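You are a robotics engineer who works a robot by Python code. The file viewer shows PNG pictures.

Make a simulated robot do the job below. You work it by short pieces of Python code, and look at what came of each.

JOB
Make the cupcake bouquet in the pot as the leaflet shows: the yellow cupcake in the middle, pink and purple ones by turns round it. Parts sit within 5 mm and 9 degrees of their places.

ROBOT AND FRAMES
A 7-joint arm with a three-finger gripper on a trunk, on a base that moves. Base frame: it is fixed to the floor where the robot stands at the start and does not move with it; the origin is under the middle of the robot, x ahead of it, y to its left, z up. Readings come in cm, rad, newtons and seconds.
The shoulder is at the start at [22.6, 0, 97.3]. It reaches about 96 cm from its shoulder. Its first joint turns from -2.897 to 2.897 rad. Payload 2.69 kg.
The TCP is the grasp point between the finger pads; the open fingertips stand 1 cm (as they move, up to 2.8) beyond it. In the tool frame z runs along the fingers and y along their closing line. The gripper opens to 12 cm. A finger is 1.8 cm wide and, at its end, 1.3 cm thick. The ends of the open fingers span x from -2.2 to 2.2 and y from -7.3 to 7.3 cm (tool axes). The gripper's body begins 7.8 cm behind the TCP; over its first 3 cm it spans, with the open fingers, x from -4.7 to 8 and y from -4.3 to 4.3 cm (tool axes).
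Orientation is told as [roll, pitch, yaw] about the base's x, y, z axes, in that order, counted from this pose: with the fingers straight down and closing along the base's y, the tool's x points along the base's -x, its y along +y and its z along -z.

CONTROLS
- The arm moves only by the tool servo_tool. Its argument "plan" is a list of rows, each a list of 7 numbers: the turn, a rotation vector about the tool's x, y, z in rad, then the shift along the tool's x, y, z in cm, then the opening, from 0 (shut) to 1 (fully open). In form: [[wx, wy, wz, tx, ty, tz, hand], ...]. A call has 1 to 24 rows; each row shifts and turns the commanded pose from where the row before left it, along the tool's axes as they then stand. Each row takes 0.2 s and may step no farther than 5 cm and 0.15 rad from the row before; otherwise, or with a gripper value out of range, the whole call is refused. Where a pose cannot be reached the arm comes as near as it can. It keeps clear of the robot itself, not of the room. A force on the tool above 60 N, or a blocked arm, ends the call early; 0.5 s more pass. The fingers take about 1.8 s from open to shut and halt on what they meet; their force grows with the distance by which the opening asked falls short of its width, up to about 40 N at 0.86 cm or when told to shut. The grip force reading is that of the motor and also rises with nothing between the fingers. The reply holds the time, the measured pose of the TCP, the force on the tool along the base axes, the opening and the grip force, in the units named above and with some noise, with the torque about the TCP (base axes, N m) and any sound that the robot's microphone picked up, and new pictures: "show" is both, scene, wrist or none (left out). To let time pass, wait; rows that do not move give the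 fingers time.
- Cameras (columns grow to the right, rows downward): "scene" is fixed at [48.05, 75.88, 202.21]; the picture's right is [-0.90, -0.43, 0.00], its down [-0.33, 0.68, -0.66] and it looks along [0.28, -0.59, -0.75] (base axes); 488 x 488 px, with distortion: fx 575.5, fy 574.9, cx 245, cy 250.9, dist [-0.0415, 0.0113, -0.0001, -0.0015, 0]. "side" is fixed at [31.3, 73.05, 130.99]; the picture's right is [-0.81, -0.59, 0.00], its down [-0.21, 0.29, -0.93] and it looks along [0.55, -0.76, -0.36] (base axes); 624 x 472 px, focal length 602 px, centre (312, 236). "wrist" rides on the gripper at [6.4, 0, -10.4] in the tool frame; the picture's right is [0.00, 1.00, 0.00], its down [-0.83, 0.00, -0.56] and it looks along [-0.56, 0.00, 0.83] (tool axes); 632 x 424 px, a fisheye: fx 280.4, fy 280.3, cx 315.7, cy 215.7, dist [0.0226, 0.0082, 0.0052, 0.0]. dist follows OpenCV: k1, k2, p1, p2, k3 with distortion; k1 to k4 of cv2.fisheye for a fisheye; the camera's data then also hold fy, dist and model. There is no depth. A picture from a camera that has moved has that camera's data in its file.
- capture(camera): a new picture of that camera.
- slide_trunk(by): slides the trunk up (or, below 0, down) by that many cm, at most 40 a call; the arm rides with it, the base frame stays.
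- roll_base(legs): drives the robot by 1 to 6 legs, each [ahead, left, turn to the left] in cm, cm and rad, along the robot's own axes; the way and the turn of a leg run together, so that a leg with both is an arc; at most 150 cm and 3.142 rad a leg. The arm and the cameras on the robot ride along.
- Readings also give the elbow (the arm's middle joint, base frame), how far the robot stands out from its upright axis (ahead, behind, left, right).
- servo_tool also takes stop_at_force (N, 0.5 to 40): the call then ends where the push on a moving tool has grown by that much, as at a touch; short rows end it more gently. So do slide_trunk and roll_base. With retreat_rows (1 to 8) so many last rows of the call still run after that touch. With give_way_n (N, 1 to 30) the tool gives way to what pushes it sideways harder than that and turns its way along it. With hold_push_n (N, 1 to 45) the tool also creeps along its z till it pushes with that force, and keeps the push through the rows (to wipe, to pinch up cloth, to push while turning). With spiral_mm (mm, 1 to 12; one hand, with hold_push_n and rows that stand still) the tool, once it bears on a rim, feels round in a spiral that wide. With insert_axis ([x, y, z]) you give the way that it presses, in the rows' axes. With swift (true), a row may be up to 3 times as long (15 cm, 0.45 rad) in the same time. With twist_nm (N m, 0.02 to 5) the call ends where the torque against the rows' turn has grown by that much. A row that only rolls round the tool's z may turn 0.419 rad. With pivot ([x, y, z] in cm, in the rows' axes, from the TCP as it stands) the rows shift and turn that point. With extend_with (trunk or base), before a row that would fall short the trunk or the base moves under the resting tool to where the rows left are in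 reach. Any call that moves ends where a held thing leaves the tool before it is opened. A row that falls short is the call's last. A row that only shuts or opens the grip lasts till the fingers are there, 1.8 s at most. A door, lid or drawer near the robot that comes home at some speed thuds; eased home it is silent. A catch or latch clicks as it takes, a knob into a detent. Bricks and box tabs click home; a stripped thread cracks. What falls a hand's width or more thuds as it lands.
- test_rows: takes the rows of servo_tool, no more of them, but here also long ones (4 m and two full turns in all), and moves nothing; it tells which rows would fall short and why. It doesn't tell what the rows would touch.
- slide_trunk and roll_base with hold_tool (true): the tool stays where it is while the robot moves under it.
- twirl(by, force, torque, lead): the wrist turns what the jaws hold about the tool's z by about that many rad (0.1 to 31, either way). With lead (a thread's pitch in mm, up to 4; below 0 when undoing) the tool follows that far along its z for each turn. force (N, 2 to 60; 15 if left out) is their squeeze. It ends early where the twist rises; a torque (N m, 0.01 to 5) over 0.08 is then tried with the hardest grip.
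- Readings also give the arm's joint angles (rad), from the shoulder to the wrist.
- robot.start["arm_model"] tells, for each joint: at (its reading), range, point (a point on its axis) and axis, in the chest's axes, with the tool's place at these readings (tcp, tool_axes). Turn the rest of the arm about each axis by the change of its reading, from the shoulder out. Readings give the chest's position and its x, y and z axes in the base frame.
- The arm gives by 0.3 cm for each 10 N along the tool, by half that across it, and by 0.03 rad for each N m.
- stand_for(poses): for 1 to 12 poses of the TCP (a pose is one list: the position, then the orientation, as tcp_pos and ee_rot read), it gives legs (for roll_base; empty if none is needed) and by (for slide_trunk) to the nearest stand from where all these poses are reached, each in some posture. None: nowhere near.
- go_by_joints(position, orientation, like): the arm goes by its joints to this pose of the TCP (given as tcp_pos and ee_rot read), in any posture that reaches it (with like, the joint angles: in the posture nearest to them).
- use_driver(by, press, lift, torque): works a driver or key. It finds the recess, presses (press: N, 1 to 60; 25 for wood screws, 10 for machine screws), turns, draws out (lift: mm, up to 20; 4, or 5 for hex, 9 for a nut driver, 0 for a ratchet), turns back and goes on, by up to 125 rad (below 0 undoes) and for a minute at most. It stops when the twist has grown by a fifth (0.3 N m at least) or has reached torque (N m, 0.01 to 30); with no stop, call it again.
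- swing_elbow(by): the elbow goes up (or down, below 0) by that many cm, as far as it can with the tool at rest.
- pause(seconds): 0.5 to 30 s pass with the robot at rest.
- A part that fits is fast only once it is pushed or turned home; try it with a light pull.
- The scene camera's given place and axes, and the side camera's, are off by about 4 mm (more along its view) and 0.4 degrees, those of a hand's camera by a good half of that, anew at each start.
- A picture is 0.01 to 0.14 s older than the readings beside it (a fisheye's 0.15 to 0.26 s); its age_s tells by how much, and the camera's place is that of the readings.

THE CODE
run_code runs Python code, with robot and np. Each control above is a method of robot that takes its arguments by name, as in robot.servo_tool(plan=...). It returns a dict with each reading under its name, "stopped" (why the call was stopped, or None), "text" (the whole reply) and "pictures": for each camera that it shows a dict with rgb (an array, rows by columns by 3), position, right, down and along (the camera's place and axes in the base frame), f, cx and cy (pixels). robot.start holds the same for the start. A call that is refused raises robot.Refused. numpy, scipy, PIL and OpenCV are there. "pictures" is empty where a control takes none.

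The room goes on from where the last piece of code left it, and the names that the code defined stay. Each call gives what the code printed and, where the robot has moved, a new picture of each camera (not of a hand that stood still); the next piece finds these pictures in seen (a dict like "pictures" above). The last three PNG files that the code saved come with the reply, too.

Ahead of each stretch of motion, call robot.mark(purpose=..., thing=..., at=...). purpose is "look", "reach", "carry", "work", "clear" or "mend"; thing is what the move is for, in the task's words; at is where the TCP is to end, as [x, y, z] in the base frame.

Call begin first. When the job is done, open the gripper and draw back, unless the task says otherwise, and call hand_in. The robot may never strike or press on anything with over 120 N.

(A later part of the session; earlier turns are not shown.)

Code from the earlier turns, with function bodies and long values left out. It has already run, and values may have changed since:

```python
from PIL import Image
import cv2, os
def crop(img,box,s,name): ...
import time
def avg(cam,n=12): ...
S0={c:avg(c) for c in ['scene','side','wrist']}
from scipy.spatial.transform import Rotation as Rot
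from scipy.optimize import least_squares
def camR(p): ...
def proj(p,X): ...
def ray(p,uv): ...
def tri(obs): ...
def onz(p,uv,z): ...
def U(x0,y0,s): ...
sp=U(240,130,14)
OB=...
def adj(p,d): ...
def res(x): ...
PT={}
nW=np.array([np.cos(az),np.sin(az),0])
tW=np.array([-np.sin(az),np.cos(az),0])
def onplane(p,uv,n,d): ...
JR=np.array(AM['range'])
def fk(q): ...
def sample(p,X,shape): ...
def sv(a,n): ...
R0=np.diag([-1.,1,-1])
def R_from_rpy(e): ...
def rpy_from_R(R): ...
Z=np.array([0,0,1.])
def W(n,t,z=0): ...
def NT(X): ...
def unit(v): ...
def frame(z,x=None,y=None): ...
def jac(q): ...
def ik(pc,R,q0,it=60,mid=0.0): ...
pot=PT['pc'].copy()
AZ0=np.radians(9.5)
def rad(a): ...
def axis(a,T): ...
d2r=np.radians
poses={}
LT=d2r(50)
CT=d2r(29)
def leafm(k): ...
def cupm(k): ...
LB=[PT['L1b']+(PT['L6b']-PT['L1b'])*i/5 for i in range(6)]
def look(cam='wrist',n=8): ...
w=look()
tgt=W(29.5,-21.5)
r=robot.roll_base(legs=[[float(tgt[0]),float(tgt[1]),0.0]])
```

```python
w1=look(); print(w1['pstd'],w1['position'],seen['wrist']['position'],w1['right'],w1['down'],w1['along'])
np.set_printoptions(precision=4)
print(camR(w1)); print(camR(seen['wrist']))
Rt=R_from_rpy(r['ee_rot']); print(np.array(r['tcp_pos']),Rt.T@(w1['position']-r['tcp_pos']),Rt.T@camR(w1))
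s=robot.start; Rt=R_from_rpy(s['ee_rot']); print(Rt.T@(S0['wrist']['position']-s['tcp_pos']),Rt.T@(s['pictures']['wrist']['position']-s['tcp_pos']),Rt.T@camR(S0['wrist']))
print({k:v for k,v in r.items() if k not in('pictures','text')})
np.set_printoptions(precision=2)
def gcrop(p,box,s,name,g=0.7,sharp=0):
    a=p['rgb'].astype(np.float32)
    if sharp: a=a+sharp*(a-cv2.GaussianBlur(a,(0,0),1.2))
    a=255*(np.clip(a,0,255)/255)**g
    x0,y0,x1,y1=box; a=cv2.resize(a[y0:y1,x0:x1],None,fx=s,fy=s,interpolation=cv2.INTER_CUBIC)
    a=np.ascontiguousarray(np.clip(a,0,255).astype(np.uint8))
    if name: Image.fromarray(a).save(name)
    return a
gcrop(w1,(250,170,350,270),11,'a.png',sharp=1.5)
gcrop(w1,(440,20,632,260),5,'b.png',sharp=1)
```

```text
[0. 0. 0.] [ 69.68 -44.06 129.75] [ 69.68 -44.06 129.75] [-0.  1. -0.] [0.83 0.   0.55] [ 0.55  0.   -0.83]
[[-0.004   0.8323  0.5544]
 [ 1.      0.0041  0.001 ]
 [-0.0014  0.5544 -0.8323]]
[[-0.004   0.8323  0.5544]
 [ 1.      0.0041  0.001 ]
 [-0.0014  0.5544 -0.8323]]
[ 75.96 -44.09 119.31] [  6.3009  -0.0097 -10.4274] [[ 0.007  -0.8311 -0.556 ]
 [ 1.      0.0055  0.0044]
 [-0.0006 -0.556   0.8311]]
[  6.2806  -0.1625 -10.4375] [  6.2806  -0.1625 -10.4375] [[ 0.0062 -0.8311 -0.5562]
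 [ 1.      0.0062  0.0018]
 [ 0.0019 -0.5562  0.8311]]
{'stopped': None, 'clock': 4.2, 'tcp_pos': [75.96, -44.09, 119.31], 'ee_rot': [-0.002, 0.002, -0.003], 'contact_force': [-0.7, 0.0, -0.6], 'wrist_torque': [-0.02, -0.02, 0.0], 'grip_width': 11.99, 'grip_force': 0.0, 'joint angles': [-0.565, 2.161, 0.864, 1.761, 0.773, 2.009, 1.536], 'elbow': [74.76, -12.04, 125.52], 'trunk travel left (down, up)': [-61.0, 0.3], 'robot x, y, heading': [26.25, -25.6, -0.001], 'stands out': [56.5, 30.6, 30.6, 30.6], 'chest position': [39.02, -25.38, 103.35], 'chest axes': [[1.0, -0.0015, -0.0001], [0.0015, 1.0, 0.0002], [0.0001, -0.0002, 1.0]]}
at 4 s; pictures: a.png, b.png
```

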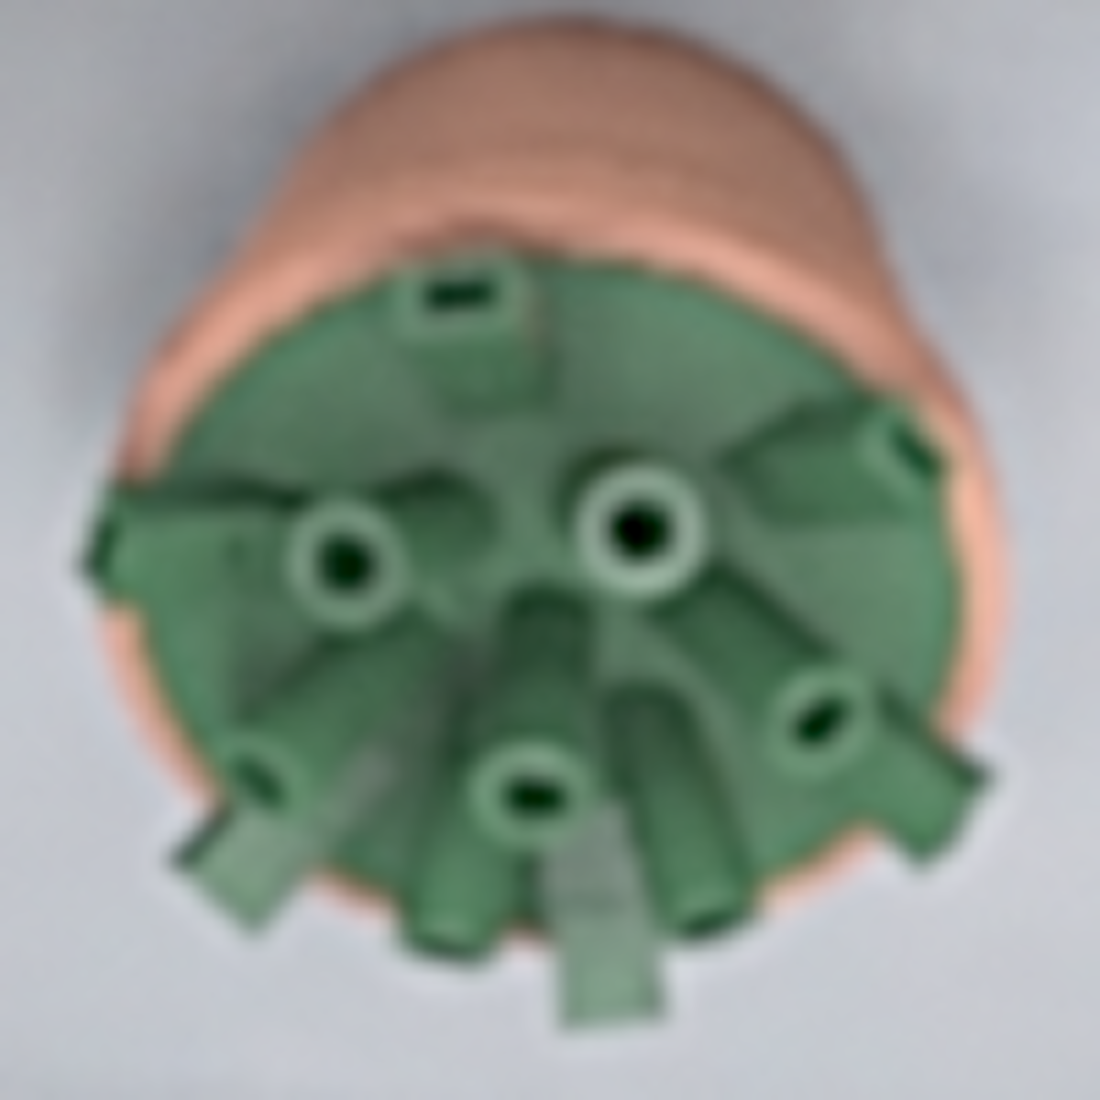

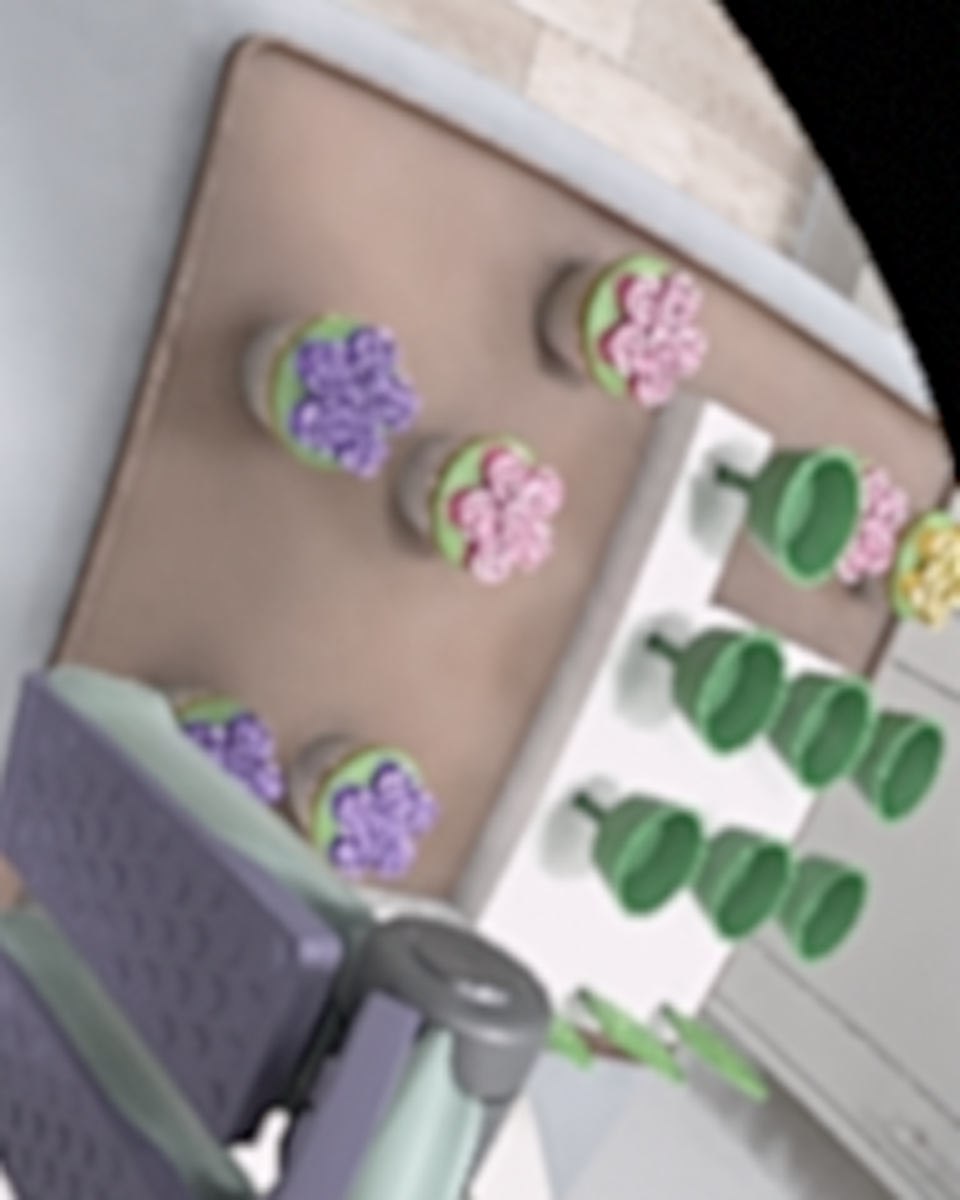

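```python
VIEWS={'scene':S0['scene'],'side':S0['side'],'w0':S0['wrist'],'w1':w1}
def kind(v): return v if v in('scene','side') else ('wrist' if v[0]=='w' else ('side' if v[0]=='d' else 'scene'))
def adjc(p,d):   # correction in the camera's own frame
    q=dict(p); R=camR(p); q['position']=np.array(p['position'],float)+R@d[:3]
    q['right'],q['down'],q['along']=(R@Rot.from_rotvec(d[3:6]).as_matrix()).T; return q
OBS=[]  # (view, point, uv, sigma)
for k,o in OB.items():
    if k in('tabFR','tabWR'): continue
    kk={'pc':'PC','pa':'R1','pb':'R2','ra':'F2','rb':'F1','rc':'F3'}.get(k,k)
    s=1.2 if (k.endswith('t') or k[:2] in('pu','pk','ye','tr','ta') or k.endswith('b') and k[0]=='L') else 0.4
    for c,uv in o.items(): OBS.append(({'wrist':'w0'}.get(c,c),kk,uv,s))
u=U(250,170,11)
for k,xy,s in [('PC',(533,796),.3),('R2',(637,529),.3),('R3',(345,565),.3),('R1',(820,720),.3),('R4',(261,783),.4),('R0',(707,918),1),('R5',(450,940),1),('F3',(461,294),.3),('F2',(910,447),.4),('F4',(98,548),1)]: OBS.append(('w1',k,u(*xy),s))
OBS+= [('scene','R0',sp(303,306),.5),('scene','R5',sp(355,197),.8),('scene','R3',sp(680,255),.8)]
u=U(440,20,5)
for k,xy,s in [('c7',(823,514),.6),('c6',(745,693),.6),('c3',(663,860),.6),('c5',(836,732),.6),('c2',(754,886),.6),('c4',(907,767),.6),('c1',(833,912),.6),('E',(704,401),.6),('D',(773,441),.6),('C',(712,600),.6),('pur3',(365,398),1.2),('pk1',(516,515),1.2),('pk2',(664,337),1.2),('pur2',(390,820),1.2)]: OBS.append(('w1',k,u(*xy),s))
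def potpts(m):
    cx,cy,zc,a0,rr,zr,rl,zl=m; P={'PC':np.array([cx,cy,zc])}
    for k in range(6):
        P[f'R{k}']=np.array([cx,cy,zr])+rr*rad(a0+np.pi/6+k*np.pi/3); P[f'F{k}']=np.array([cx,cy,zl])+rl*rad(a0+k*np.pi/3)
    return P
PM=np.array([97.5,-47.7,95.1,d2r(9.5),4.4,94.2,6.9,92.7]); CAL={c:np.zeros(6) for c in('scene','side','wrist')}
def cam(v): 
    return adjc(VIEWS[v],CAL[kind(v)])
def bundle(verbose=True):
    global PM
    pk=set(potpts(PM)); fkeys=sorted({k for v,k,uv,s in OBS if k not in pk and sum(o[1]==k for o in OBS)>1})
    obs=[o for o in OBS if o[1] in pk or o[1] in fkeys]; vs=sorted({o[0] for o in obs})
    byv={v:[o for o in obs if o[0]==v] for v in vs}
    X0=[tri([(cam(v),uv) for v,kk,uv,s in obs if kk==k])[0] for k in fkeys]
    wv=[v for v in vs if kind(v)=='wrist']; nw=6*len(wv)
    def unpack(x):
        cal={c:x[6*i:6*i+6] for i,c in enumerate(('scene','side','wrist'))}
        P=potpts(x[18:26]); P.update(zip(fkeys,x[26+nw:].reshape(-1,3))); return cal,P,dict(zip(wv,x[26:26+nw].reshape(-1,6)))
    def res(x,det=False):
        cal,P,ex=unpack(x); r=[]; D=[]
        for c in cal:
            s=([.3,.3,.5],0.005) if c!='wrist' else ([.15,.15,.25],0.003)
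            r+=list(cal[c][:3]/s[0])+list(cal[c][3:]/s[1])
        for v in wv: r+=list(ex[v][:3]/0.02)+list(ex[v][3:]/0.0005)
        for v in vs:
            c=adjc(VIEWS[v],cal[kind(v)]+ex.get(v,0)); o=byv[v]
            e=proj(c,np.array([P[a[1]] for a in o]))-np.array([a[2] for a in o]); r+=list((e/np.array([a[3] for a in o])[:,None]).ravel())
            D+=[(v,a[1],ee) for a,ee in zip(o,e)]
        for grp in (['c1','c2','c3','c4','c5','c6','c7'],['A','B','C','D','E']+[f'L{i}b' for i in range(1,7)],['lfTL','lfTR']):
            z=np.array([P[k][2] for k in grp if k in P]); r+=list((z-z.mean())/0.05)
        return D if det else np.array(r)
    x0=np.r_[CAL['scene'],CAL['side'],CAL['wrist'],PM,np.zeros(nw),np.concatenate(X0)]
    s=least_squares(res,x0,loss='soft_l1',x_scale='jac',max_nfev=30)
    cal,P,ex=unpack(s.x); CAL.update(cal); PM=s.x[18:26].copy(); PT.update(P)
    sd=np.sqrt(np.diag(np.linalg.inv(s.jac.T@s.jac)))
    if verbose:
        for c in cal: print(c,cal[c]*[1,1,1,57.3,57.3,57.3])
        print('wrist sd',sd[12:18]*[1,1,1,57.3,57.3,57.3])
        print('pot',PM*[1,1,1,57.3,1,1,1,1],'sd',sd[18:26]*[1,1,1,57.3,1,1,1,1])
        print([(v,k,tuple(np.round(e,1).tolist())) for v,k,e in res(s.x,True) if np.linalg.norm(e)>0.9])
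t=time.time(); bundle(); print(time.time()-t)
for k in sorted(PT): print(k,PT[k],NT(PT[k]))
```

```text
scene [-0.    0.09 -0.   -0.13 -0.01 -0.16]
side [ 0.21  0.11 -0.01  0.38 -0.03 -0.16]
wrist [ 0.    0.07 -0.01 -0.2   0.09  0.03]
wrist sd [0.15 0.16 0.22 0.23 0.16 0.11]
pot [ 97.31 -46.7   95.96   8.3    4.12  94.93   6.76  93.45] sd [0.29 0.2  0.33 0.37 0.04 0.32 0.05 0.33]
[('scene', 'L1t', (-1.2, 0.6)), ('scene', 'L2t', (-1.2, 0.5)), ('scene', 'L3t', (-1.1, 0.4)), ('scene', 'L1b', (1.1, -0.6)), ('side', 'pur1', (0.1, 0.9)), ('side', 'pur3', (0.8, 0.5)), ('w0', 'pur2', (1.2, 0.8)), ('w0', 'pur3', (0.8, 0.7)), ('w0', 'pk1', (0.9, 1.2)), ('w1', 'c4', (0.7, 0.7)), ('w1', 'E', (0.8, -0.4)), ('w1', 'D', (-0.5, -1.2)), ('w1', 'C', (-1.1, -0.5)), ('w1', 'pur2', (-0.8, 0.6))]
2.0721828937530518
A [103.46  27.41  84.54] [98.78 41.19 84.54]
B [81.73 30.22 84.53] [76.88 41.03 84.53]
C [79.46 14.47 84.55] [76.76 25.12 84.55]
D [71.68 15.41 84.55] [68.93 25.   84.55]
E [71.02 10.55 84.51] [68.93 20.09 84.51]
F0 [104.01 -45.73  93.45] [109.25 -31.19  93.45]
F1 [ 99.81 -40.42  93.45] [104.38 -26.5   93.45]
F2 [ 93.12 -41.4   93.45] [ 97.88 -28.38  93.45]
F3 [ 90.62 -47.68  93.45] [ 96.25 -34.94  93.45]
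F4 [ 94.81 -52.99  93.45] [101.13 -39.63  93.45]
F5 [101.5  -52.01  93.45] [107.62 -37.76  93.45]
L1b [101.15  24.82  84.54] [96.85 38.32 84.54]
L1t [100.51  24.76  92.88] [96.22 38.17 92.88]
L2t [99.73 16.79 92.7 ] [96.53 30.16 92.7 ]
L3t [98.63  9.23 92.74] [96.47 22.53 92.74]
L4t [97.59  1.39 92.71] [96.49 14.63 92.71]
L5b [96.98 -6.24 84.54] [96.93  6.98 84.54]
L5t [96.72 -6.53 92.63] [96.72  6.66 92.63]
L6b [ 95.92 -14.04  84.54] [96.94 -0.89 84.54]
L6t [ 95.58 -14.1   92.66] [96.61 -0.99 92.66]
PC [ 97.31 -46.7   95.96] [102.75 -33.07  95.96]
R0 [100.54 -44.15  94.93] [105.6  -30.1   94.93]
R1 [ 96.72 -42.63  94.93] [101.61 -29.11  94.93]
R2 [ 93.49 -45.18  94.93] [ 98.76 -32.08  94.93]
R3 [ 94.08 -49.26  94.93] [ 99.9  -36.03  94.93]
R4 [ 97.91 -50.78  94.93] [103.89 -37.02  94.93]
R5 [101.14 -48.23  94.93] [106.75 -34.05  94.93]
c1 [91.84 26.38 90.48] [87.41 38.6  90.48]
c2 [90.71 18.52 90.46] [87.36 30.66 90.46]
c3 [89.65 10.53 90.45] [87.39 22.6  90.45]
c4 [83.96 27.43 90.47] [79.46 38.57 90.47]
c5 [82.84 19.52 90.48] [79.42 30.58 90.48]
c6 [81.74 11.56 90.48] [79.41 22.55 90.48]
c7 [73.82 12.6  90.49] [71.43 22.5  90.49]
lfTL [123.27  17.   108.48] [119.83  33.57 108.48]
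lfTR [115.92 -24.32 108.48] [118.15  -8.37 108.48]
pa [ 96.82 -43.3   94.24] [101.81 -29.76  94.24]
pb [ 93.58 -45.96  94.19] [ 98.96 -32.83  94.19]
pc [ 97.48 -47.72  95.1 ] [103.06 -34.05  95.1 ]
pk1 [77.22 -2.08 87.25] [76.79  8.42 87.25]
pk2 [69.12  3.54 87.4 ] [68.   12.89 87.4 ]
pk3 [73.81 21.35 87.43] [70.23 31.17 87.43]
pur1 [ 89.17 -12.55  87.15] [90.05 -0.33 87.15]
pur2 [90.47 -3.63 87.22] [90.13  8.68 87.22]
pur3 [ 74.24 -10.63  87.36] [75.   -0.46 87.36]
ra [ 93.26 -42.16  92.73] [ 98.12 -29.11  92.73]
rb [ 99.93 -41.22  92.73] [104.6  -27.27  92.73]
rc [ 90.88 -48.97  92.58] [ 96.69 -36.18  92.58]
tabNL [128.91  28.07  82.14] [123.91  45.31  82.14]
trayNR [ 62.62 -14.93  82.92] [64.07 -6.29 82.92]
yel [75.04 29.25 87.27] [70.38 39.16 87.27]
at 4 s; pictures: none, as the robot has not moved
```

```python
def grid_img(p,O,ex,ey,xr,yr,s=80,name=None,g=0.8,step=1):
    xs=np.arange(xr[0],xr[1],1/s); ys=np.arange(yr[1],yr[0],-1/s); xx,yy=np.meshgrid(xs,ys)
    X=O+xx[...,None]*ex+yy[...,None]*ey; a=sample(p,X,xx.shape); a=np.ascontiguousarray((255*(np.clip(a,0,255)/255)**g).astype(np.uint8))
    b=a.copy()
    for x in np.arange(np.ceil(xr[0]/step)*step,xr[1],step):
        c=int(round((x-xr[0])*s)); cv2.line(b,(c,0),(c,a.shape[0]),(255,0,0),1); cv2.putText(a,f'{x:g}',(c+2,14),0,.5,(255,0,0),1); cv2.putText(b,f'{x:g}',(c+2,14),0,.5,(255,0,0),1)
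    for y in np.arange(np.ceil(yr[0]/step)*step,yr[1],step):
        c=int(round((yr[1]-y)*s)); cv2.line(b,(0,c),(a.shape[1],c),(255,0,0),1); cv2.putText(a,f'{y:g}',(2,c-2),0,.5,(255,0,0),1); cv2.putText(b,f'{y:g}',(2,c-2),0,.5,(255,0,0),1)
    a=cv2.addWeighted(a,.6,b,.4,0)
    if name: Image.fromarray(a).save(name)
    return a
sd=cam('side')
a=grid_img(sd,W(96.9,38.3,84.54),-tW,Z,(-3,3),(-1,9.5)); b=grid_img(sd,W(96.9,-0.9,84.54),-tW,Z,(-3,3),(-1,9.5))
sv(np.hstack([a,b]),'a.png')
def facing(p,O): v=O-p['position']; return unit(np.cross(v,Z))
O=PT['c7']*[1,1,0]+84.54*Z; a=grid_img(sd,O,facing(sd,O),Z,(-4,4),(-3,8))
O=PT['yel']*[1,1,0]+82.2*Z; b=grid_img(sd,O,facing(sd,O),Z,(-4,4),(-3,8))
sv(np.hstack([a,b]),'b.png')
WT=dict(w1); WT.update(position=np.array([6.35,-0.05,-10.43]),right=np.array([0.006,1,0.001]),down=np.array([-0.8311,0.006,-0.5561]),along=np.array([-0.5561,0.003,0.8311]))
ex,ey,ez=np.eye(3)
a=grid_img(WT,np.array([0,-6,0.]),ex,ez,(-4,4),(-6,4),s=70); b=grid_img(WT,np.array([0,6,0.]),ex,ez,(-4,4),(-6,4),s=70)
sv(np.hstack([a,b]),'c.png')
```

```text
at 4 s; pictures: a.png, b.png, c.png
```

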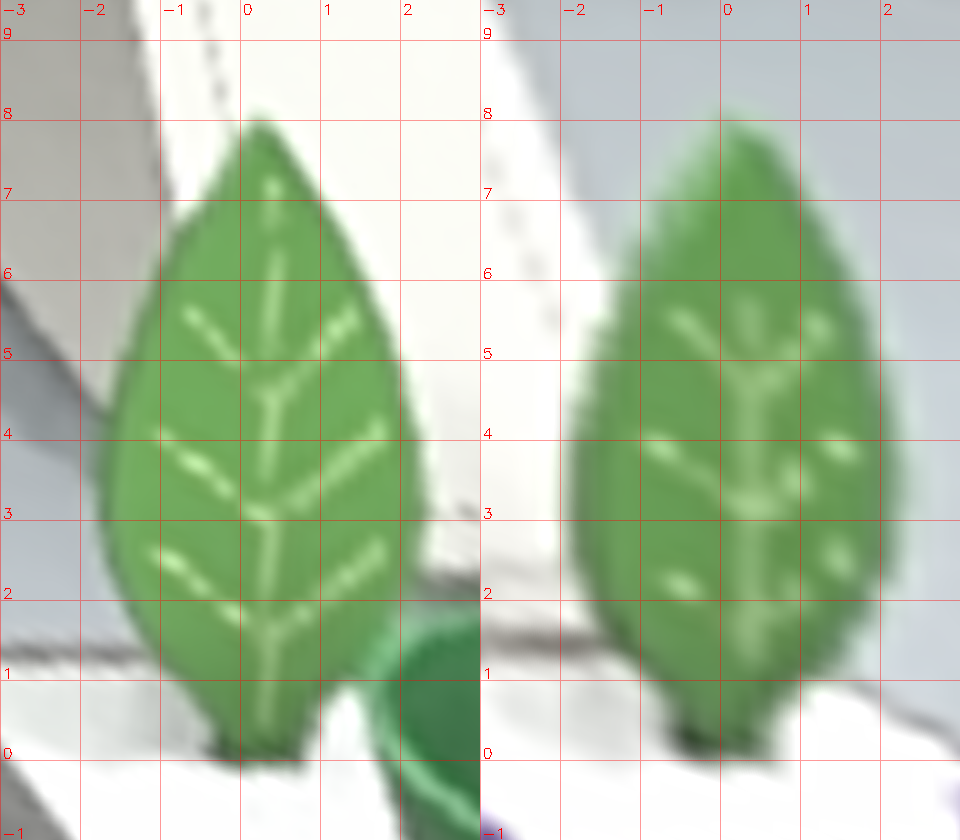

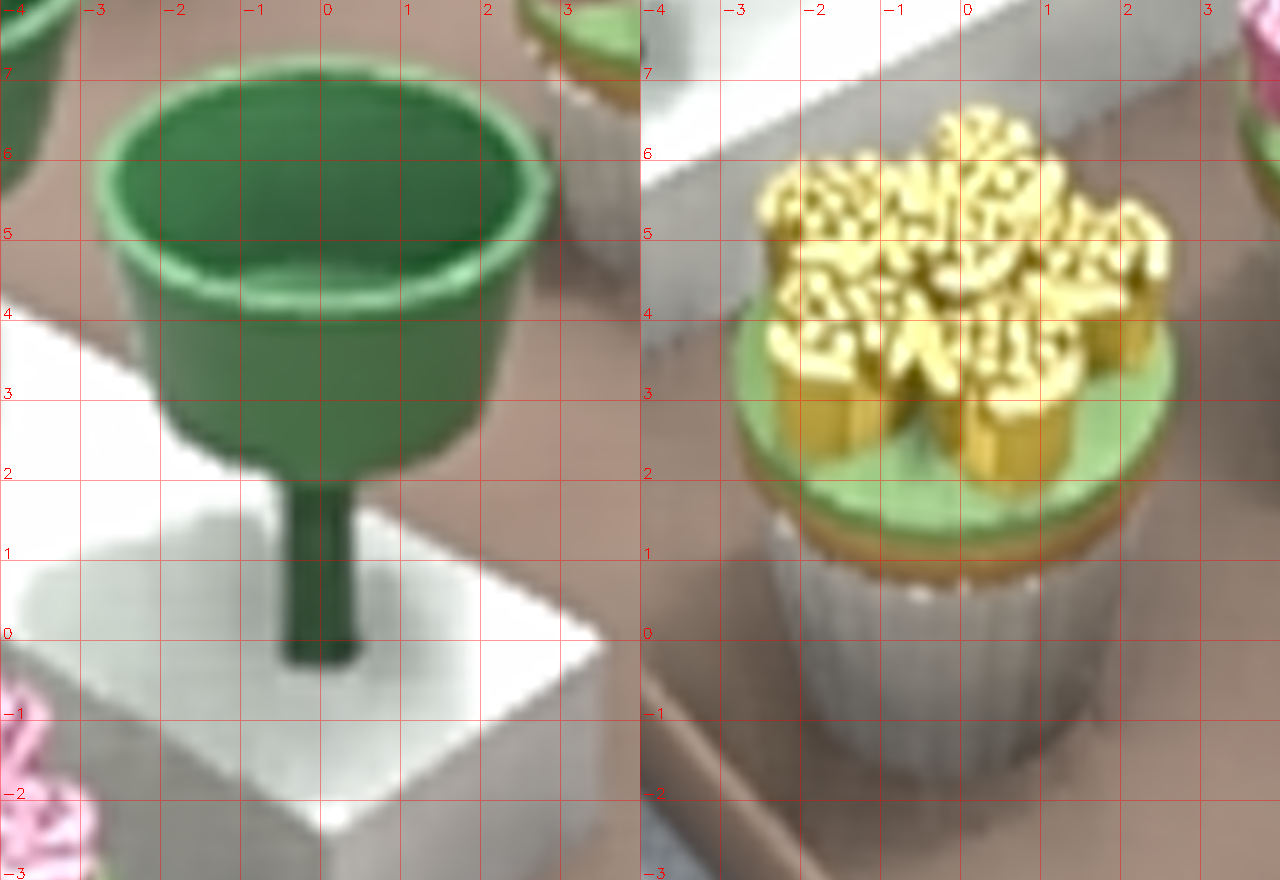

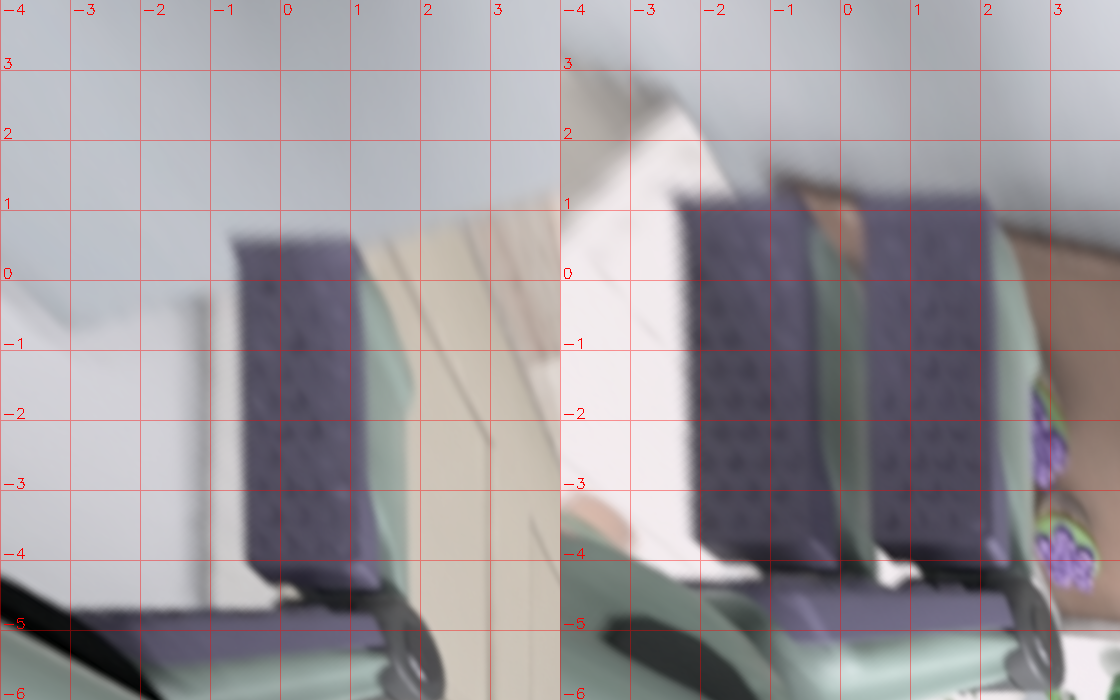

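```python
LOG=[]
ST={'r':r}
CH=np.array([38.95,-25.5,103.4])
# camera-in-tool as given (refined from readings)
CT_list=[]
def note_ct(r,p):
    Rt=R_from_rpy(r['ee_rot']); CT_list.append((Rt.T@(p['position']-r['tcp_pos']),Rt.T@camR(p)))
note_ct(robot.start,S0['wrist']); note_ct(r,w1)
def CTm(): return np.mean([c[0] for c in CT_list],0),Rot.from_matrix([c[1] for c in CT_list]).mean().as_matrix()
def toolpose(p):
    t,Rc=CTF; R=camR(p)@Rc.T; return p['position']-R@t,R
CTF=CTm()
def Rof(b,yaw):
    b=unit(b); ax=np.cross(Z,b); s=np.linalg.norm(ax); v=ax/s*np.arctan2(s,b[2]) if s>1e-9 else np.zeros(3)
    return Rot.from_rotvec(v).as_matrix()@Rot.from_rotvec(Z*yaw).as_matrix()@R0
def par(R,near=np.pi*0.75):
    b=-R[:,2]; ax=np.cross(Z,b); s=np.linalg.norm(ax); v=ax/s*np.arctan2(s,b[2]) if s>1e-9 else np.zeros(3)
    M=Rot.from_rotvec(-v).as_matrix()@R@R0.T; y=np.arctan2(M[1,0],M[0,0]); y+=2*np.pi*np.round((near-y)/(2*np.pi))
    return v,y
def Rpar(v,y): return Rot.from_rotvec(v).as_matrix()@Rot.from_rotvec(Z*y).as_matrix()@R0
CMD={'p':toolpose(w1)[0],'R':toolpose(w1)[1],'w':12.0,'yaw':0.0}
from scipy.interpolate import PchipInterpolator
def path(wps,vmax=4.2,wmax=0.14,ease=True,start=None):
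    """wps: list of (p,R,width[,yaw hint]); a smooth path through them, cut into rows"""
    s0=start or CMD; v,y=par(s0['R'],s0['yaw']); K=[np.r_[s0['p'],v,y,s0['w']]]
    for wp in wps:
        v,y=par(wp[1],wp[3] if len(wp)>3 else y); K.append(np.r_[wp[0],v,y,wp[2]])
    K=np.array(K); d=np.maximum(np.linalg.norm(np.diff(K[:,:3],axis=0),axis=1)/vmax,np.linalg.norm(np.diff(K[:,3:7],axis=0),axis=1)/wmax)+1e-3
    f=PchipInterpolator(np.r_[0,np.cumsum(d)],K); D=f(np.linspace(0,d.sum(),400))
    Rs=Rot.from_rotvec(D[:,3:6])*Rot.from_rotvec(D[:,6:7]*Z)
    c=np.r_[0,np.cumsum(np.maximum(np.linalg.norm(np.diff(D[:,:3],axis=0),axis=1)/vmax,(Rs[:-1].inv()*Rs[1:]).magnitude()/wmax)+1e-9)]
    if ease and c[-1]>1.5:
        n=int(np.ceil(c[-1]+1.1)); st=np.ones(n); st[0]=0.55; st[-1]=0.35
    else: n=max(1,int(np.ceil(c[-1]-1e-6))); st=np.ones(n)
    cs=np.cumsum(st)/st.sum()*c[-1]; out=[]
    for cc in cs:
        k=np.array([np.interp(cc,c,D[:,j]) for j in range(8)]); out.append(dict(p=k[:3],R=Rpar(k[3:6],k[6]),w=k[7],yaw=k[6]))
    return out
def rows_of(ps,start=None):
    a=start or CMD; rows=[]
    for b in ps:
        rows.append([float(x) for x in np.r_[Rot.from_matrix(a['R'].T@b['R']).as_rotvec(),a['R'].T@(b['p']-a['p']),np.clip(b['w']/12,0,1)]]); a=b
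    return rows
def tipz(w): return 2.8-(6.5-np.sqrt(6.5**2-(w/2-1.55)**2))
def boxpts(x,y,z,s=0.6):
    g=[np.linspace(a,b,max(2,int(np.ceil((b-a)/s))+1)) for a,b in (x,y,z)]
    P=np.stack(np.meshgrid(*g,indexing='ij'),-1); m=np.zeros(P.shape[:3],bool); m[[0,-1]]=1; m[:,[0,-1]]=1; m[:,:,[0,-1]]=1
    return P[m]
BODY=np.vstack([boxpts((-4.7,8),(-4.3,4.3),(-10.8,-7.8),1.2),boxpts((-5,8.3),(-5,5),(-14,-10.8),1.5),boxpts((-4.5,4.5),(-4.5,4.5),(-19,-14),1.5)])
def fingers(w):
    h=max(w,0)/2; t=tipz(max(w,0)); P=[boxpts((-.9,.9),(-h-1.3,-h),(t-2,t),.45),boxpts((-2.2,2.2),(h,h+1.3),(t-2,t),.45),
        boxpts((-1.1,1.1),(-h-1.9,-h),(t-6.5,t-2)),boxpts((-2.4,2.4),(h,h+1.9),(t-6.5,t-2))]
    return np.vstack(P)
def sd_box(P,c,Rb,h):
    q=np.abs((P-c)@Rb)-h; return np.linalg.norm(np.maximum(q,0),axis=1)+np.minimum(q.max(1),0)
def sd_cyl(P,a,ax,h0,h1,r0,r1=None):
    r1=r0 if r1 is None else r1; d=P-a; z=d@ax; rr=np.linalg.norm(d-z[:,None]*ax,axis=1)
    q=np.stack([rr-np.interp(z,[h0,h1],[r0,r1]),np.maximum(h0-z,z-h1)],1); return np.linalg.norm(np.maximum(q,0),axis=1)+np.minimum(q.max(1),0)
RW=np.array([nW,tW,Z]).T
ZF=84.54; ZT=82.0
OBJ={}
OBJ['wall']=lambda P:124.0-P@nW
OBJ['shelf']=lambda P:sd_box(P,W(114,0,142),RW,np.array([11,65,3]))
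OBJ['bracket']=lambda P:np.maximum(sd_box(P,W(117,-47,135),RW,np.array([8,2.5,6])),((124.5-P@nW)*0.6-(P[:,2]-129.0)*0.8))
OBJ['table']=lambda P:sd_box(P,W(93,-6,40),RW,np.array([32,52,42.3]))
OBJ['foam']=lambda P:np.minimum(np.minimum(sd_box(P,W(96.7,18.5,83),RW,np.array([2.3,22.7,ZF-83])),sd_box(P,W(87,30.6,83),RW,np.array([10.2,10.6,ZF-83]))),sd_box(P,W(73,22.5,83),RW,np.array([4.1,2.5,ZF-83])))
lb=unit(W(119,0,108.5)-W(104.6,0,82)); OBJ['leaflet']=lambda P:sd_box(P,W(111.8,12.5,95.2),np.array([np.cross(tW,lb),tW,lb]).T,np.array([.5,21.3,15.2]))
OBJ['pot']=lambda P:sd_cyl(P,np.r_[PM[:2],0],Z,82,91.8,6,7.3)
def sd_tubes(P):
    Q=potpts(PM); d=sd_cyl(P,Q['PC'],Z,-5,0,.85)
    for k in range(6):
        d=np.minimum(d,sd_cyl(P,Q[f'R{k}'],axis(PM[3]+np.pi/6+k*np.pi/3,CT),-5,0,.85)); d=np.minimum(d,sd_cyl(P,Q[f'F{k}'],axis(PM[3]+k*np.pi/3,LT),-4,0,.95))
    return d
OBJ['tubes']=sd_tubes
def leaf_sd(base,ax,wd):
    Rb=np.array([np.cross(wd,ax),wd,ax]).T
    return lambda P:np.minimum(sd_box(P,base+3.5*ax,Rb,np.array([.2,2,2.2])),sd_box(P,base+4*ax,Rb,np.array([.2,.9,4])))
def cup_sd(rim,ax): return lambda P:np.minimum(sd_cyl(P,rim,ax,-2.7,0,2.1,2.8),sd_cyl(P,rim,ax,-6,-2.7,.45))
def cake_sd(bot,ax): return lambda P:np.minimum(sd_cyl(P,bot,ax,0,3.4,1.9,2.7),sd_cyl(P,bot,ax,3.4,5.2,2.7,2.5))
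LB=[W(96.9,38.1+(-1.05-38.1)*i/5,ZF) for i in range(6)]
for i in range(6): OBJ[f'L{i+1}']=leaf_sd(LB[i],Z,tW)
for i in range(7): OBJ[f'c{i+1}']=cup_sd(PT[f'c{i+1}'],Z)
CAKES=['yel','pk1','pk2','pk3','pur1','pur2','pur3']
for k in CAKES: OBJ[k]=cake_sd(np.r_[PT[k][:2],82.25],Z)
def check(ps,skip=(),held=None,lim=2.0,q=None,verbose=True,sub=3,start=None,heldskip=()):
    q=np.array(ST['r']['joint angles'] if q is None else q); mn={}; a=start or CMD; worst=0; ez_=[]; qs=[]
    for i,b in enumerate(ps):
        q,e,pts=ik(b['p']-CH,b['R'],q,mid=0.05); worst=max(worst,e); pts=pts+CH; ez_.append(pts[3][2]); qs.append(q)
        arm=np.vstack([np.linspace(pts[1],pts[3],6),np.linspace(pts[3],pts[5],8)])
        for s in np.arange(1,sub+1)/sub:
            p=a['p']+(b['p']-a['p'])*s; R=a['R']@Rot.from_rotvec(s*Rot.from_matrix(a['R'].T@b['R']).as_rotvec()).as_matrix()
            parts={'fing':(fingers(a['w']+(b['w']-a['w'])*s)@R.T+p,0),'body':(BODY@R.T+p,0),'arm':(arm,5.5)}
            if held is not None: parts['held']=(held@R.T+p,0)
            for nm,(P,rr) in parts.items():
                for k,f in OBJ.items():
                    if k in skip or (nm=='held' and k in heldskip): continue
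                    d=f(P).min()-rr
                    if d<mn.get((nm,k),(99,))[0]: mn[(nm,k)]=(d,i)
        a=b
    qs=np.array(qs)
    if verbose: print(len(ps),'rows; ikerr %.2f'%worst,'q_end',q,'j7',qs[:,6].min().round(2),qs[:,6].max().round(2),'elbow z min %.0f'%min(ez_),'near:',[(k,round(float(v[0]),1),v[1]) for k,v in sorted(mn.items(),key=lambda x:x[1][0]) if v[0]<lim])
    return q,mn
def brief(r):
    print('t',r['clock'],'stop:',r['stopped'],'| tcp',NT(np.array(r['tcp_pos'])),'F',r['contact_force'],'T',r['wrist_torque'],'w',r['grip_width'],'gf',r['grip_force'],'q',np.array(r['joint angles']),'el',NT(np.array(r['elbow'])),'trunk',r['trunk travel left (down, up)'][1])
    ex=[l for l in r['text'].split('\n') if l.split(':')[0] not in ('clock','tcp_pos','ee_rot','contact_force','wrist_torque','grip_width','grip_force','joint angles','elbow','trunk travel left (down, up)','robot x, y, heading','stands out','chest position','chest axes')]
    if ex: print('   ',ex)
def sync(r=None):
    p=robot.capture(camera='wrist')['pictures']['wrist']
    if r is not None: note_ct(r,p)
    tp,tR=toolpose(p); return tp,tR
def run(ps,quiet=False,**kw):
    n=len(ps); nc=int(np.ceil(n/24)); cuts=np.linspace(0,n,nc+1).round().astype(int)
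    for a,b in zip(cuts[:-1],cuts[1:]):
        ch=ps[a:b]; r=robot.servo_tool(plan=rows_of(ch),**kw); ST['r']=r; LOG.append({k:v for k,v in r.items() if k!='pictures'})
        tp,tR=sync(r); ST['p'],ST['R']=tp,tR
        dp=tp-ch[-1]['p']; dr=Rot.from_matrix(tR@ch[-1]['R'].T).as_rotvec()
        if not quiet or r['stopped']: brief(r); print('    off cmd (n,t,z)',NT(dp),'deg',NT(dr)*57.3)
        CMD.update(ch[-1])
        if r['stopped'] or np.linalg.norm(dp)>0.6:
            CMD.update(p=tp,R=tR,yaw=par(tR,CMD['yaw'])[1]); return r
    return r
def mark(pu,th,at): robot.mark(purpose=pu,thing=th,at=[float(x) for x in at])
def leaf_grip(base,al,h=3.2,dz=1.55,wd=None):
    nn=nW if wd is None else unit(np.cross(wd,Z))
    b=Z*np.cos(al)-nn*np.sin(al); R=frame(-b,x=nn); return base+h*Z+dz*b,R
gp,gR=leaf_grip(LB[5],d2r(50)); pre=gp-6.5*gR[:,2]
ps=path([(pre,gR,5.8,np.pi)]); check(ps,lim=4)
print(robot.test_rows(plan=rows_of(ps)[:24])['text']); print(NT(pre))
```

```text
24 rows; ikerr 0.35 q_end [-1.77  1.27  1.29  2.56  2.    1.25 -0.6 ] j7 -0.6 1.48 elbow z min 94 near: [(('fing', 'pur1'), 2.5, 23), (('fing', 'L6'), 3.2, 23)]
every row is in reach
[90.73 -1.05 92.91]
at 4 s; pictures: scene, wrist, side
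```

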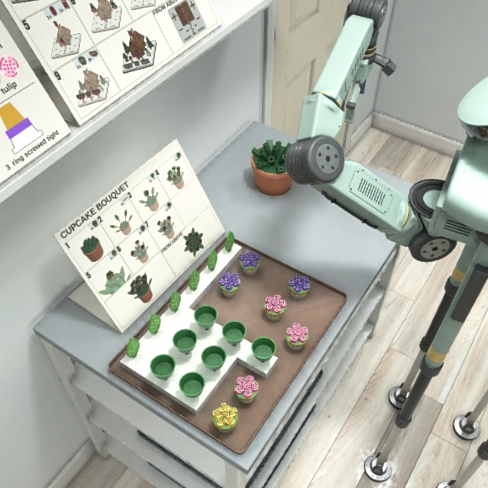

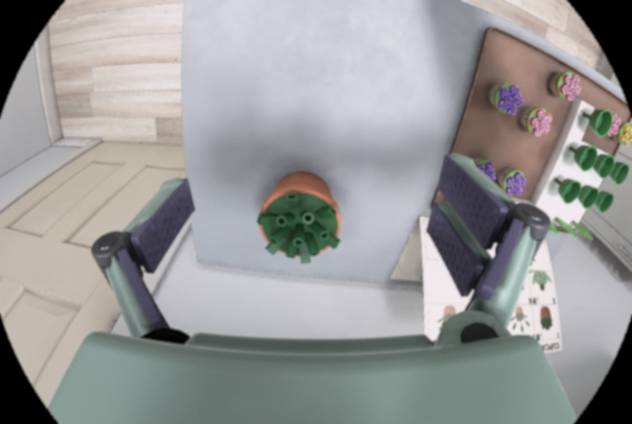

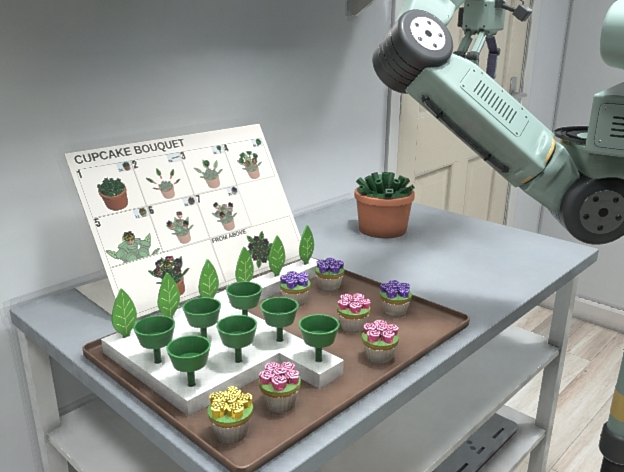

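```python
gp,gR=leaf_grip(LB[5],d2r(49)); pre=gp-2.5*gR[:,2]+3.5*Z
ps=path([(pre,gR,5.8,np.pi)]); check(ps,lim=4)
print(robot.test_rows(plan=rows_of(ps)[:24])['text'])
mark('reach','leaf 1',gp)
r=run(ps)
w2=look(); VIEWS['w2']=w2
gcrop(w2,(0,0,632,424),2.2,'a.png',sharp=1)
```

```text
24 rows; ikerr 0.00 q_end [-1.67  1.39  1.29  2.47  1.98  1.2  -0.66] j7 -0.66 1.48 elbow z min 98 near: [(('fing', 'L6'), 1.6, 22), (('fing', 'L5'), 2.5, 23)]
every row is in reach
t 9.3 stop: None | tcp [93.84 -1.04 93.66] F [-0.3, 0.4, 0.6] T [0.01, 0.0, 0.0] w 5.81 gf 0.2 q [-1.67  1.38  1.28  2.47  1.97  1.21 -0.66] el [47.27 16.62 97.25] trunk 0.3
    ["joints allow a turn about the tool's z of: [2.793, -2.793]"]
    off cmd (n,t,z) [ 0.19 -0.13 -0.09] deg [-0.15 -0.04 -0.06]
at 9 s; pictures: scene, wrist, side, a.png
```

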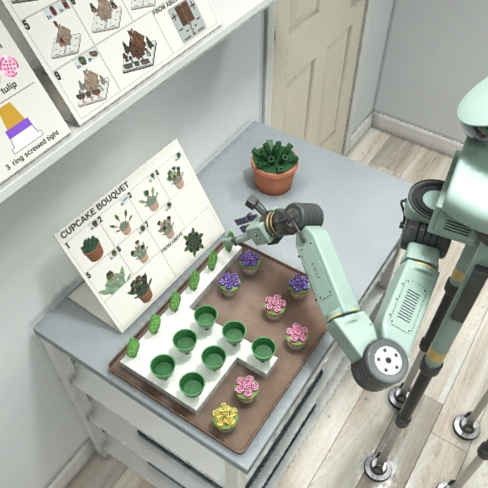

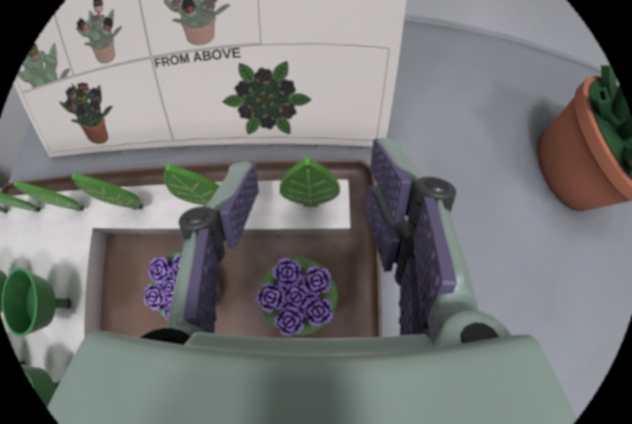

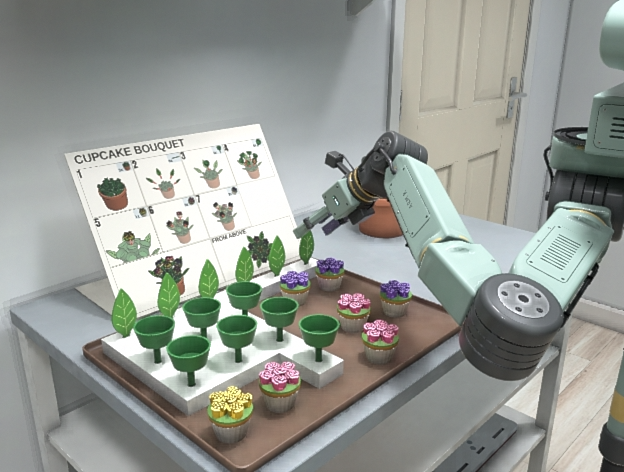

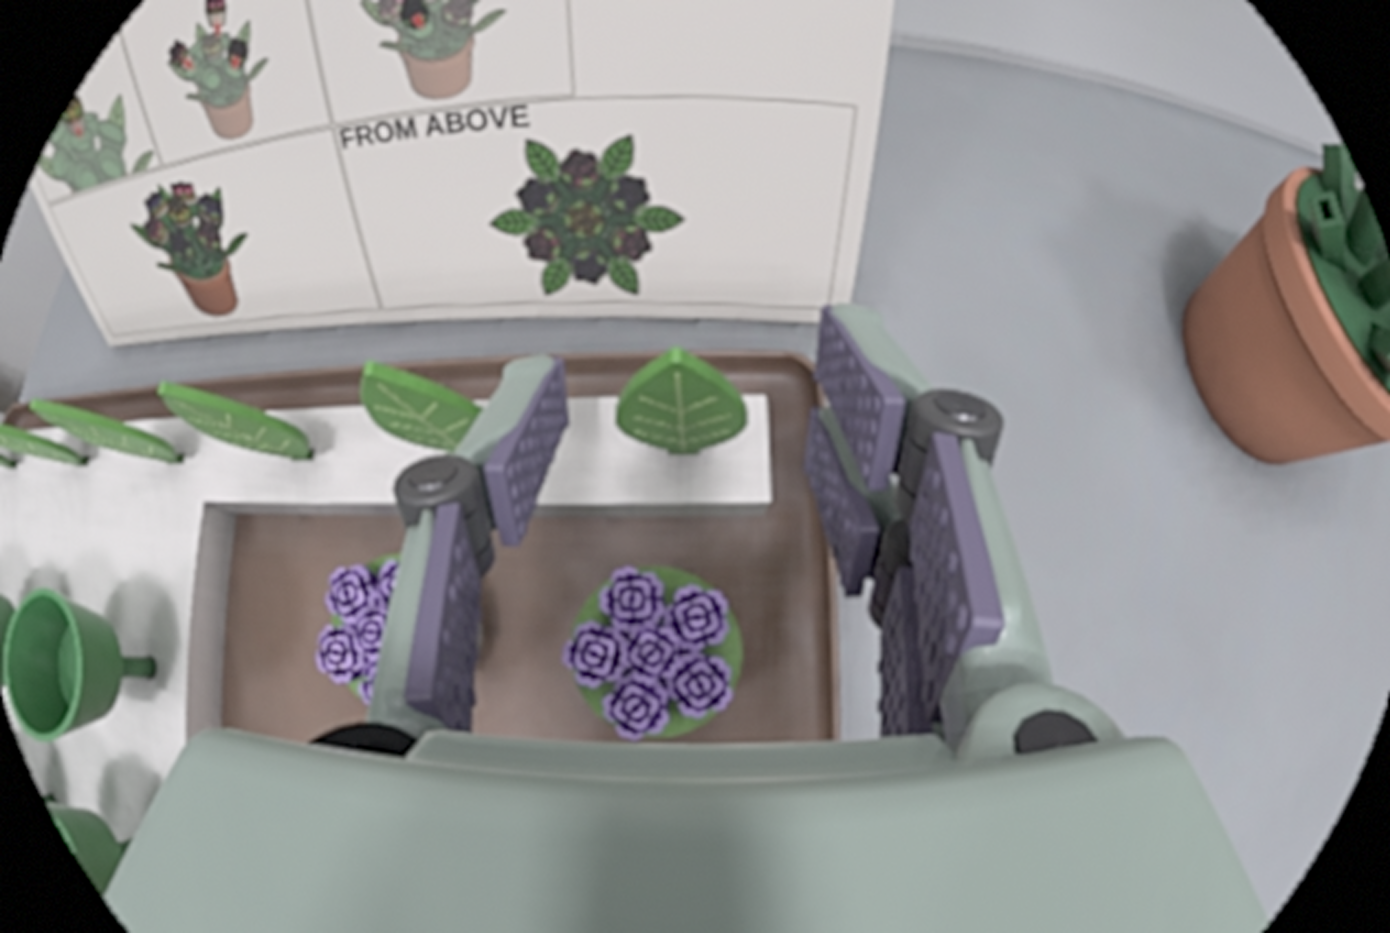

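```python
def overlay(p,box,s,name,pts=None,lines=None,g=0.7,sharp=1,col=(255,0,0)):
    a=gcrop(p,box,s,None,g,sharp); x0,y0=box[:2]
    f=lambda uv:np.round(((uv-[x0,y0])+0.5)*s-0.5).astype(int)
    for k,X in (pts or {}).items():
        c=f(proj(p,X)[0])
        if 0<=c[0]<a.shape[1] and 0<=c[1]<a.shape[0]:
            cv2.drawMarker(a,tuple(c.tolist()),col,cv2.MARKER_CROSS,9,1); cv2.putText(a,k,(int(c[0])+8,int(c[1])-8),0,.45,col,1)
    for L in (lines or []):
        cv2.polylines(a,[f(proj(p,L)).astype(np.int32)],False,col,1,cv2.LINE_AA)
    if name: Image.fromarray(a).save(name)
    return a
c=cam('w2')
overlay(c,(220,130,420,280),7,'a.png',pts={k:PT[k] for k in('L6b','L6t','L5t','pur1')})
overlay(c,(0,150,200,350),6,'b.png',pts={k:PT[k] for k in('L1b','L4t','L3t','L2t','c3','L5t')})
overlay(c,(530,50,632,220),6,'c.png',pts={k:PT[k] for k in('F0','F1','F2')})
```

```text
at 9 s; pictures: a.png, b.png, c.png
```

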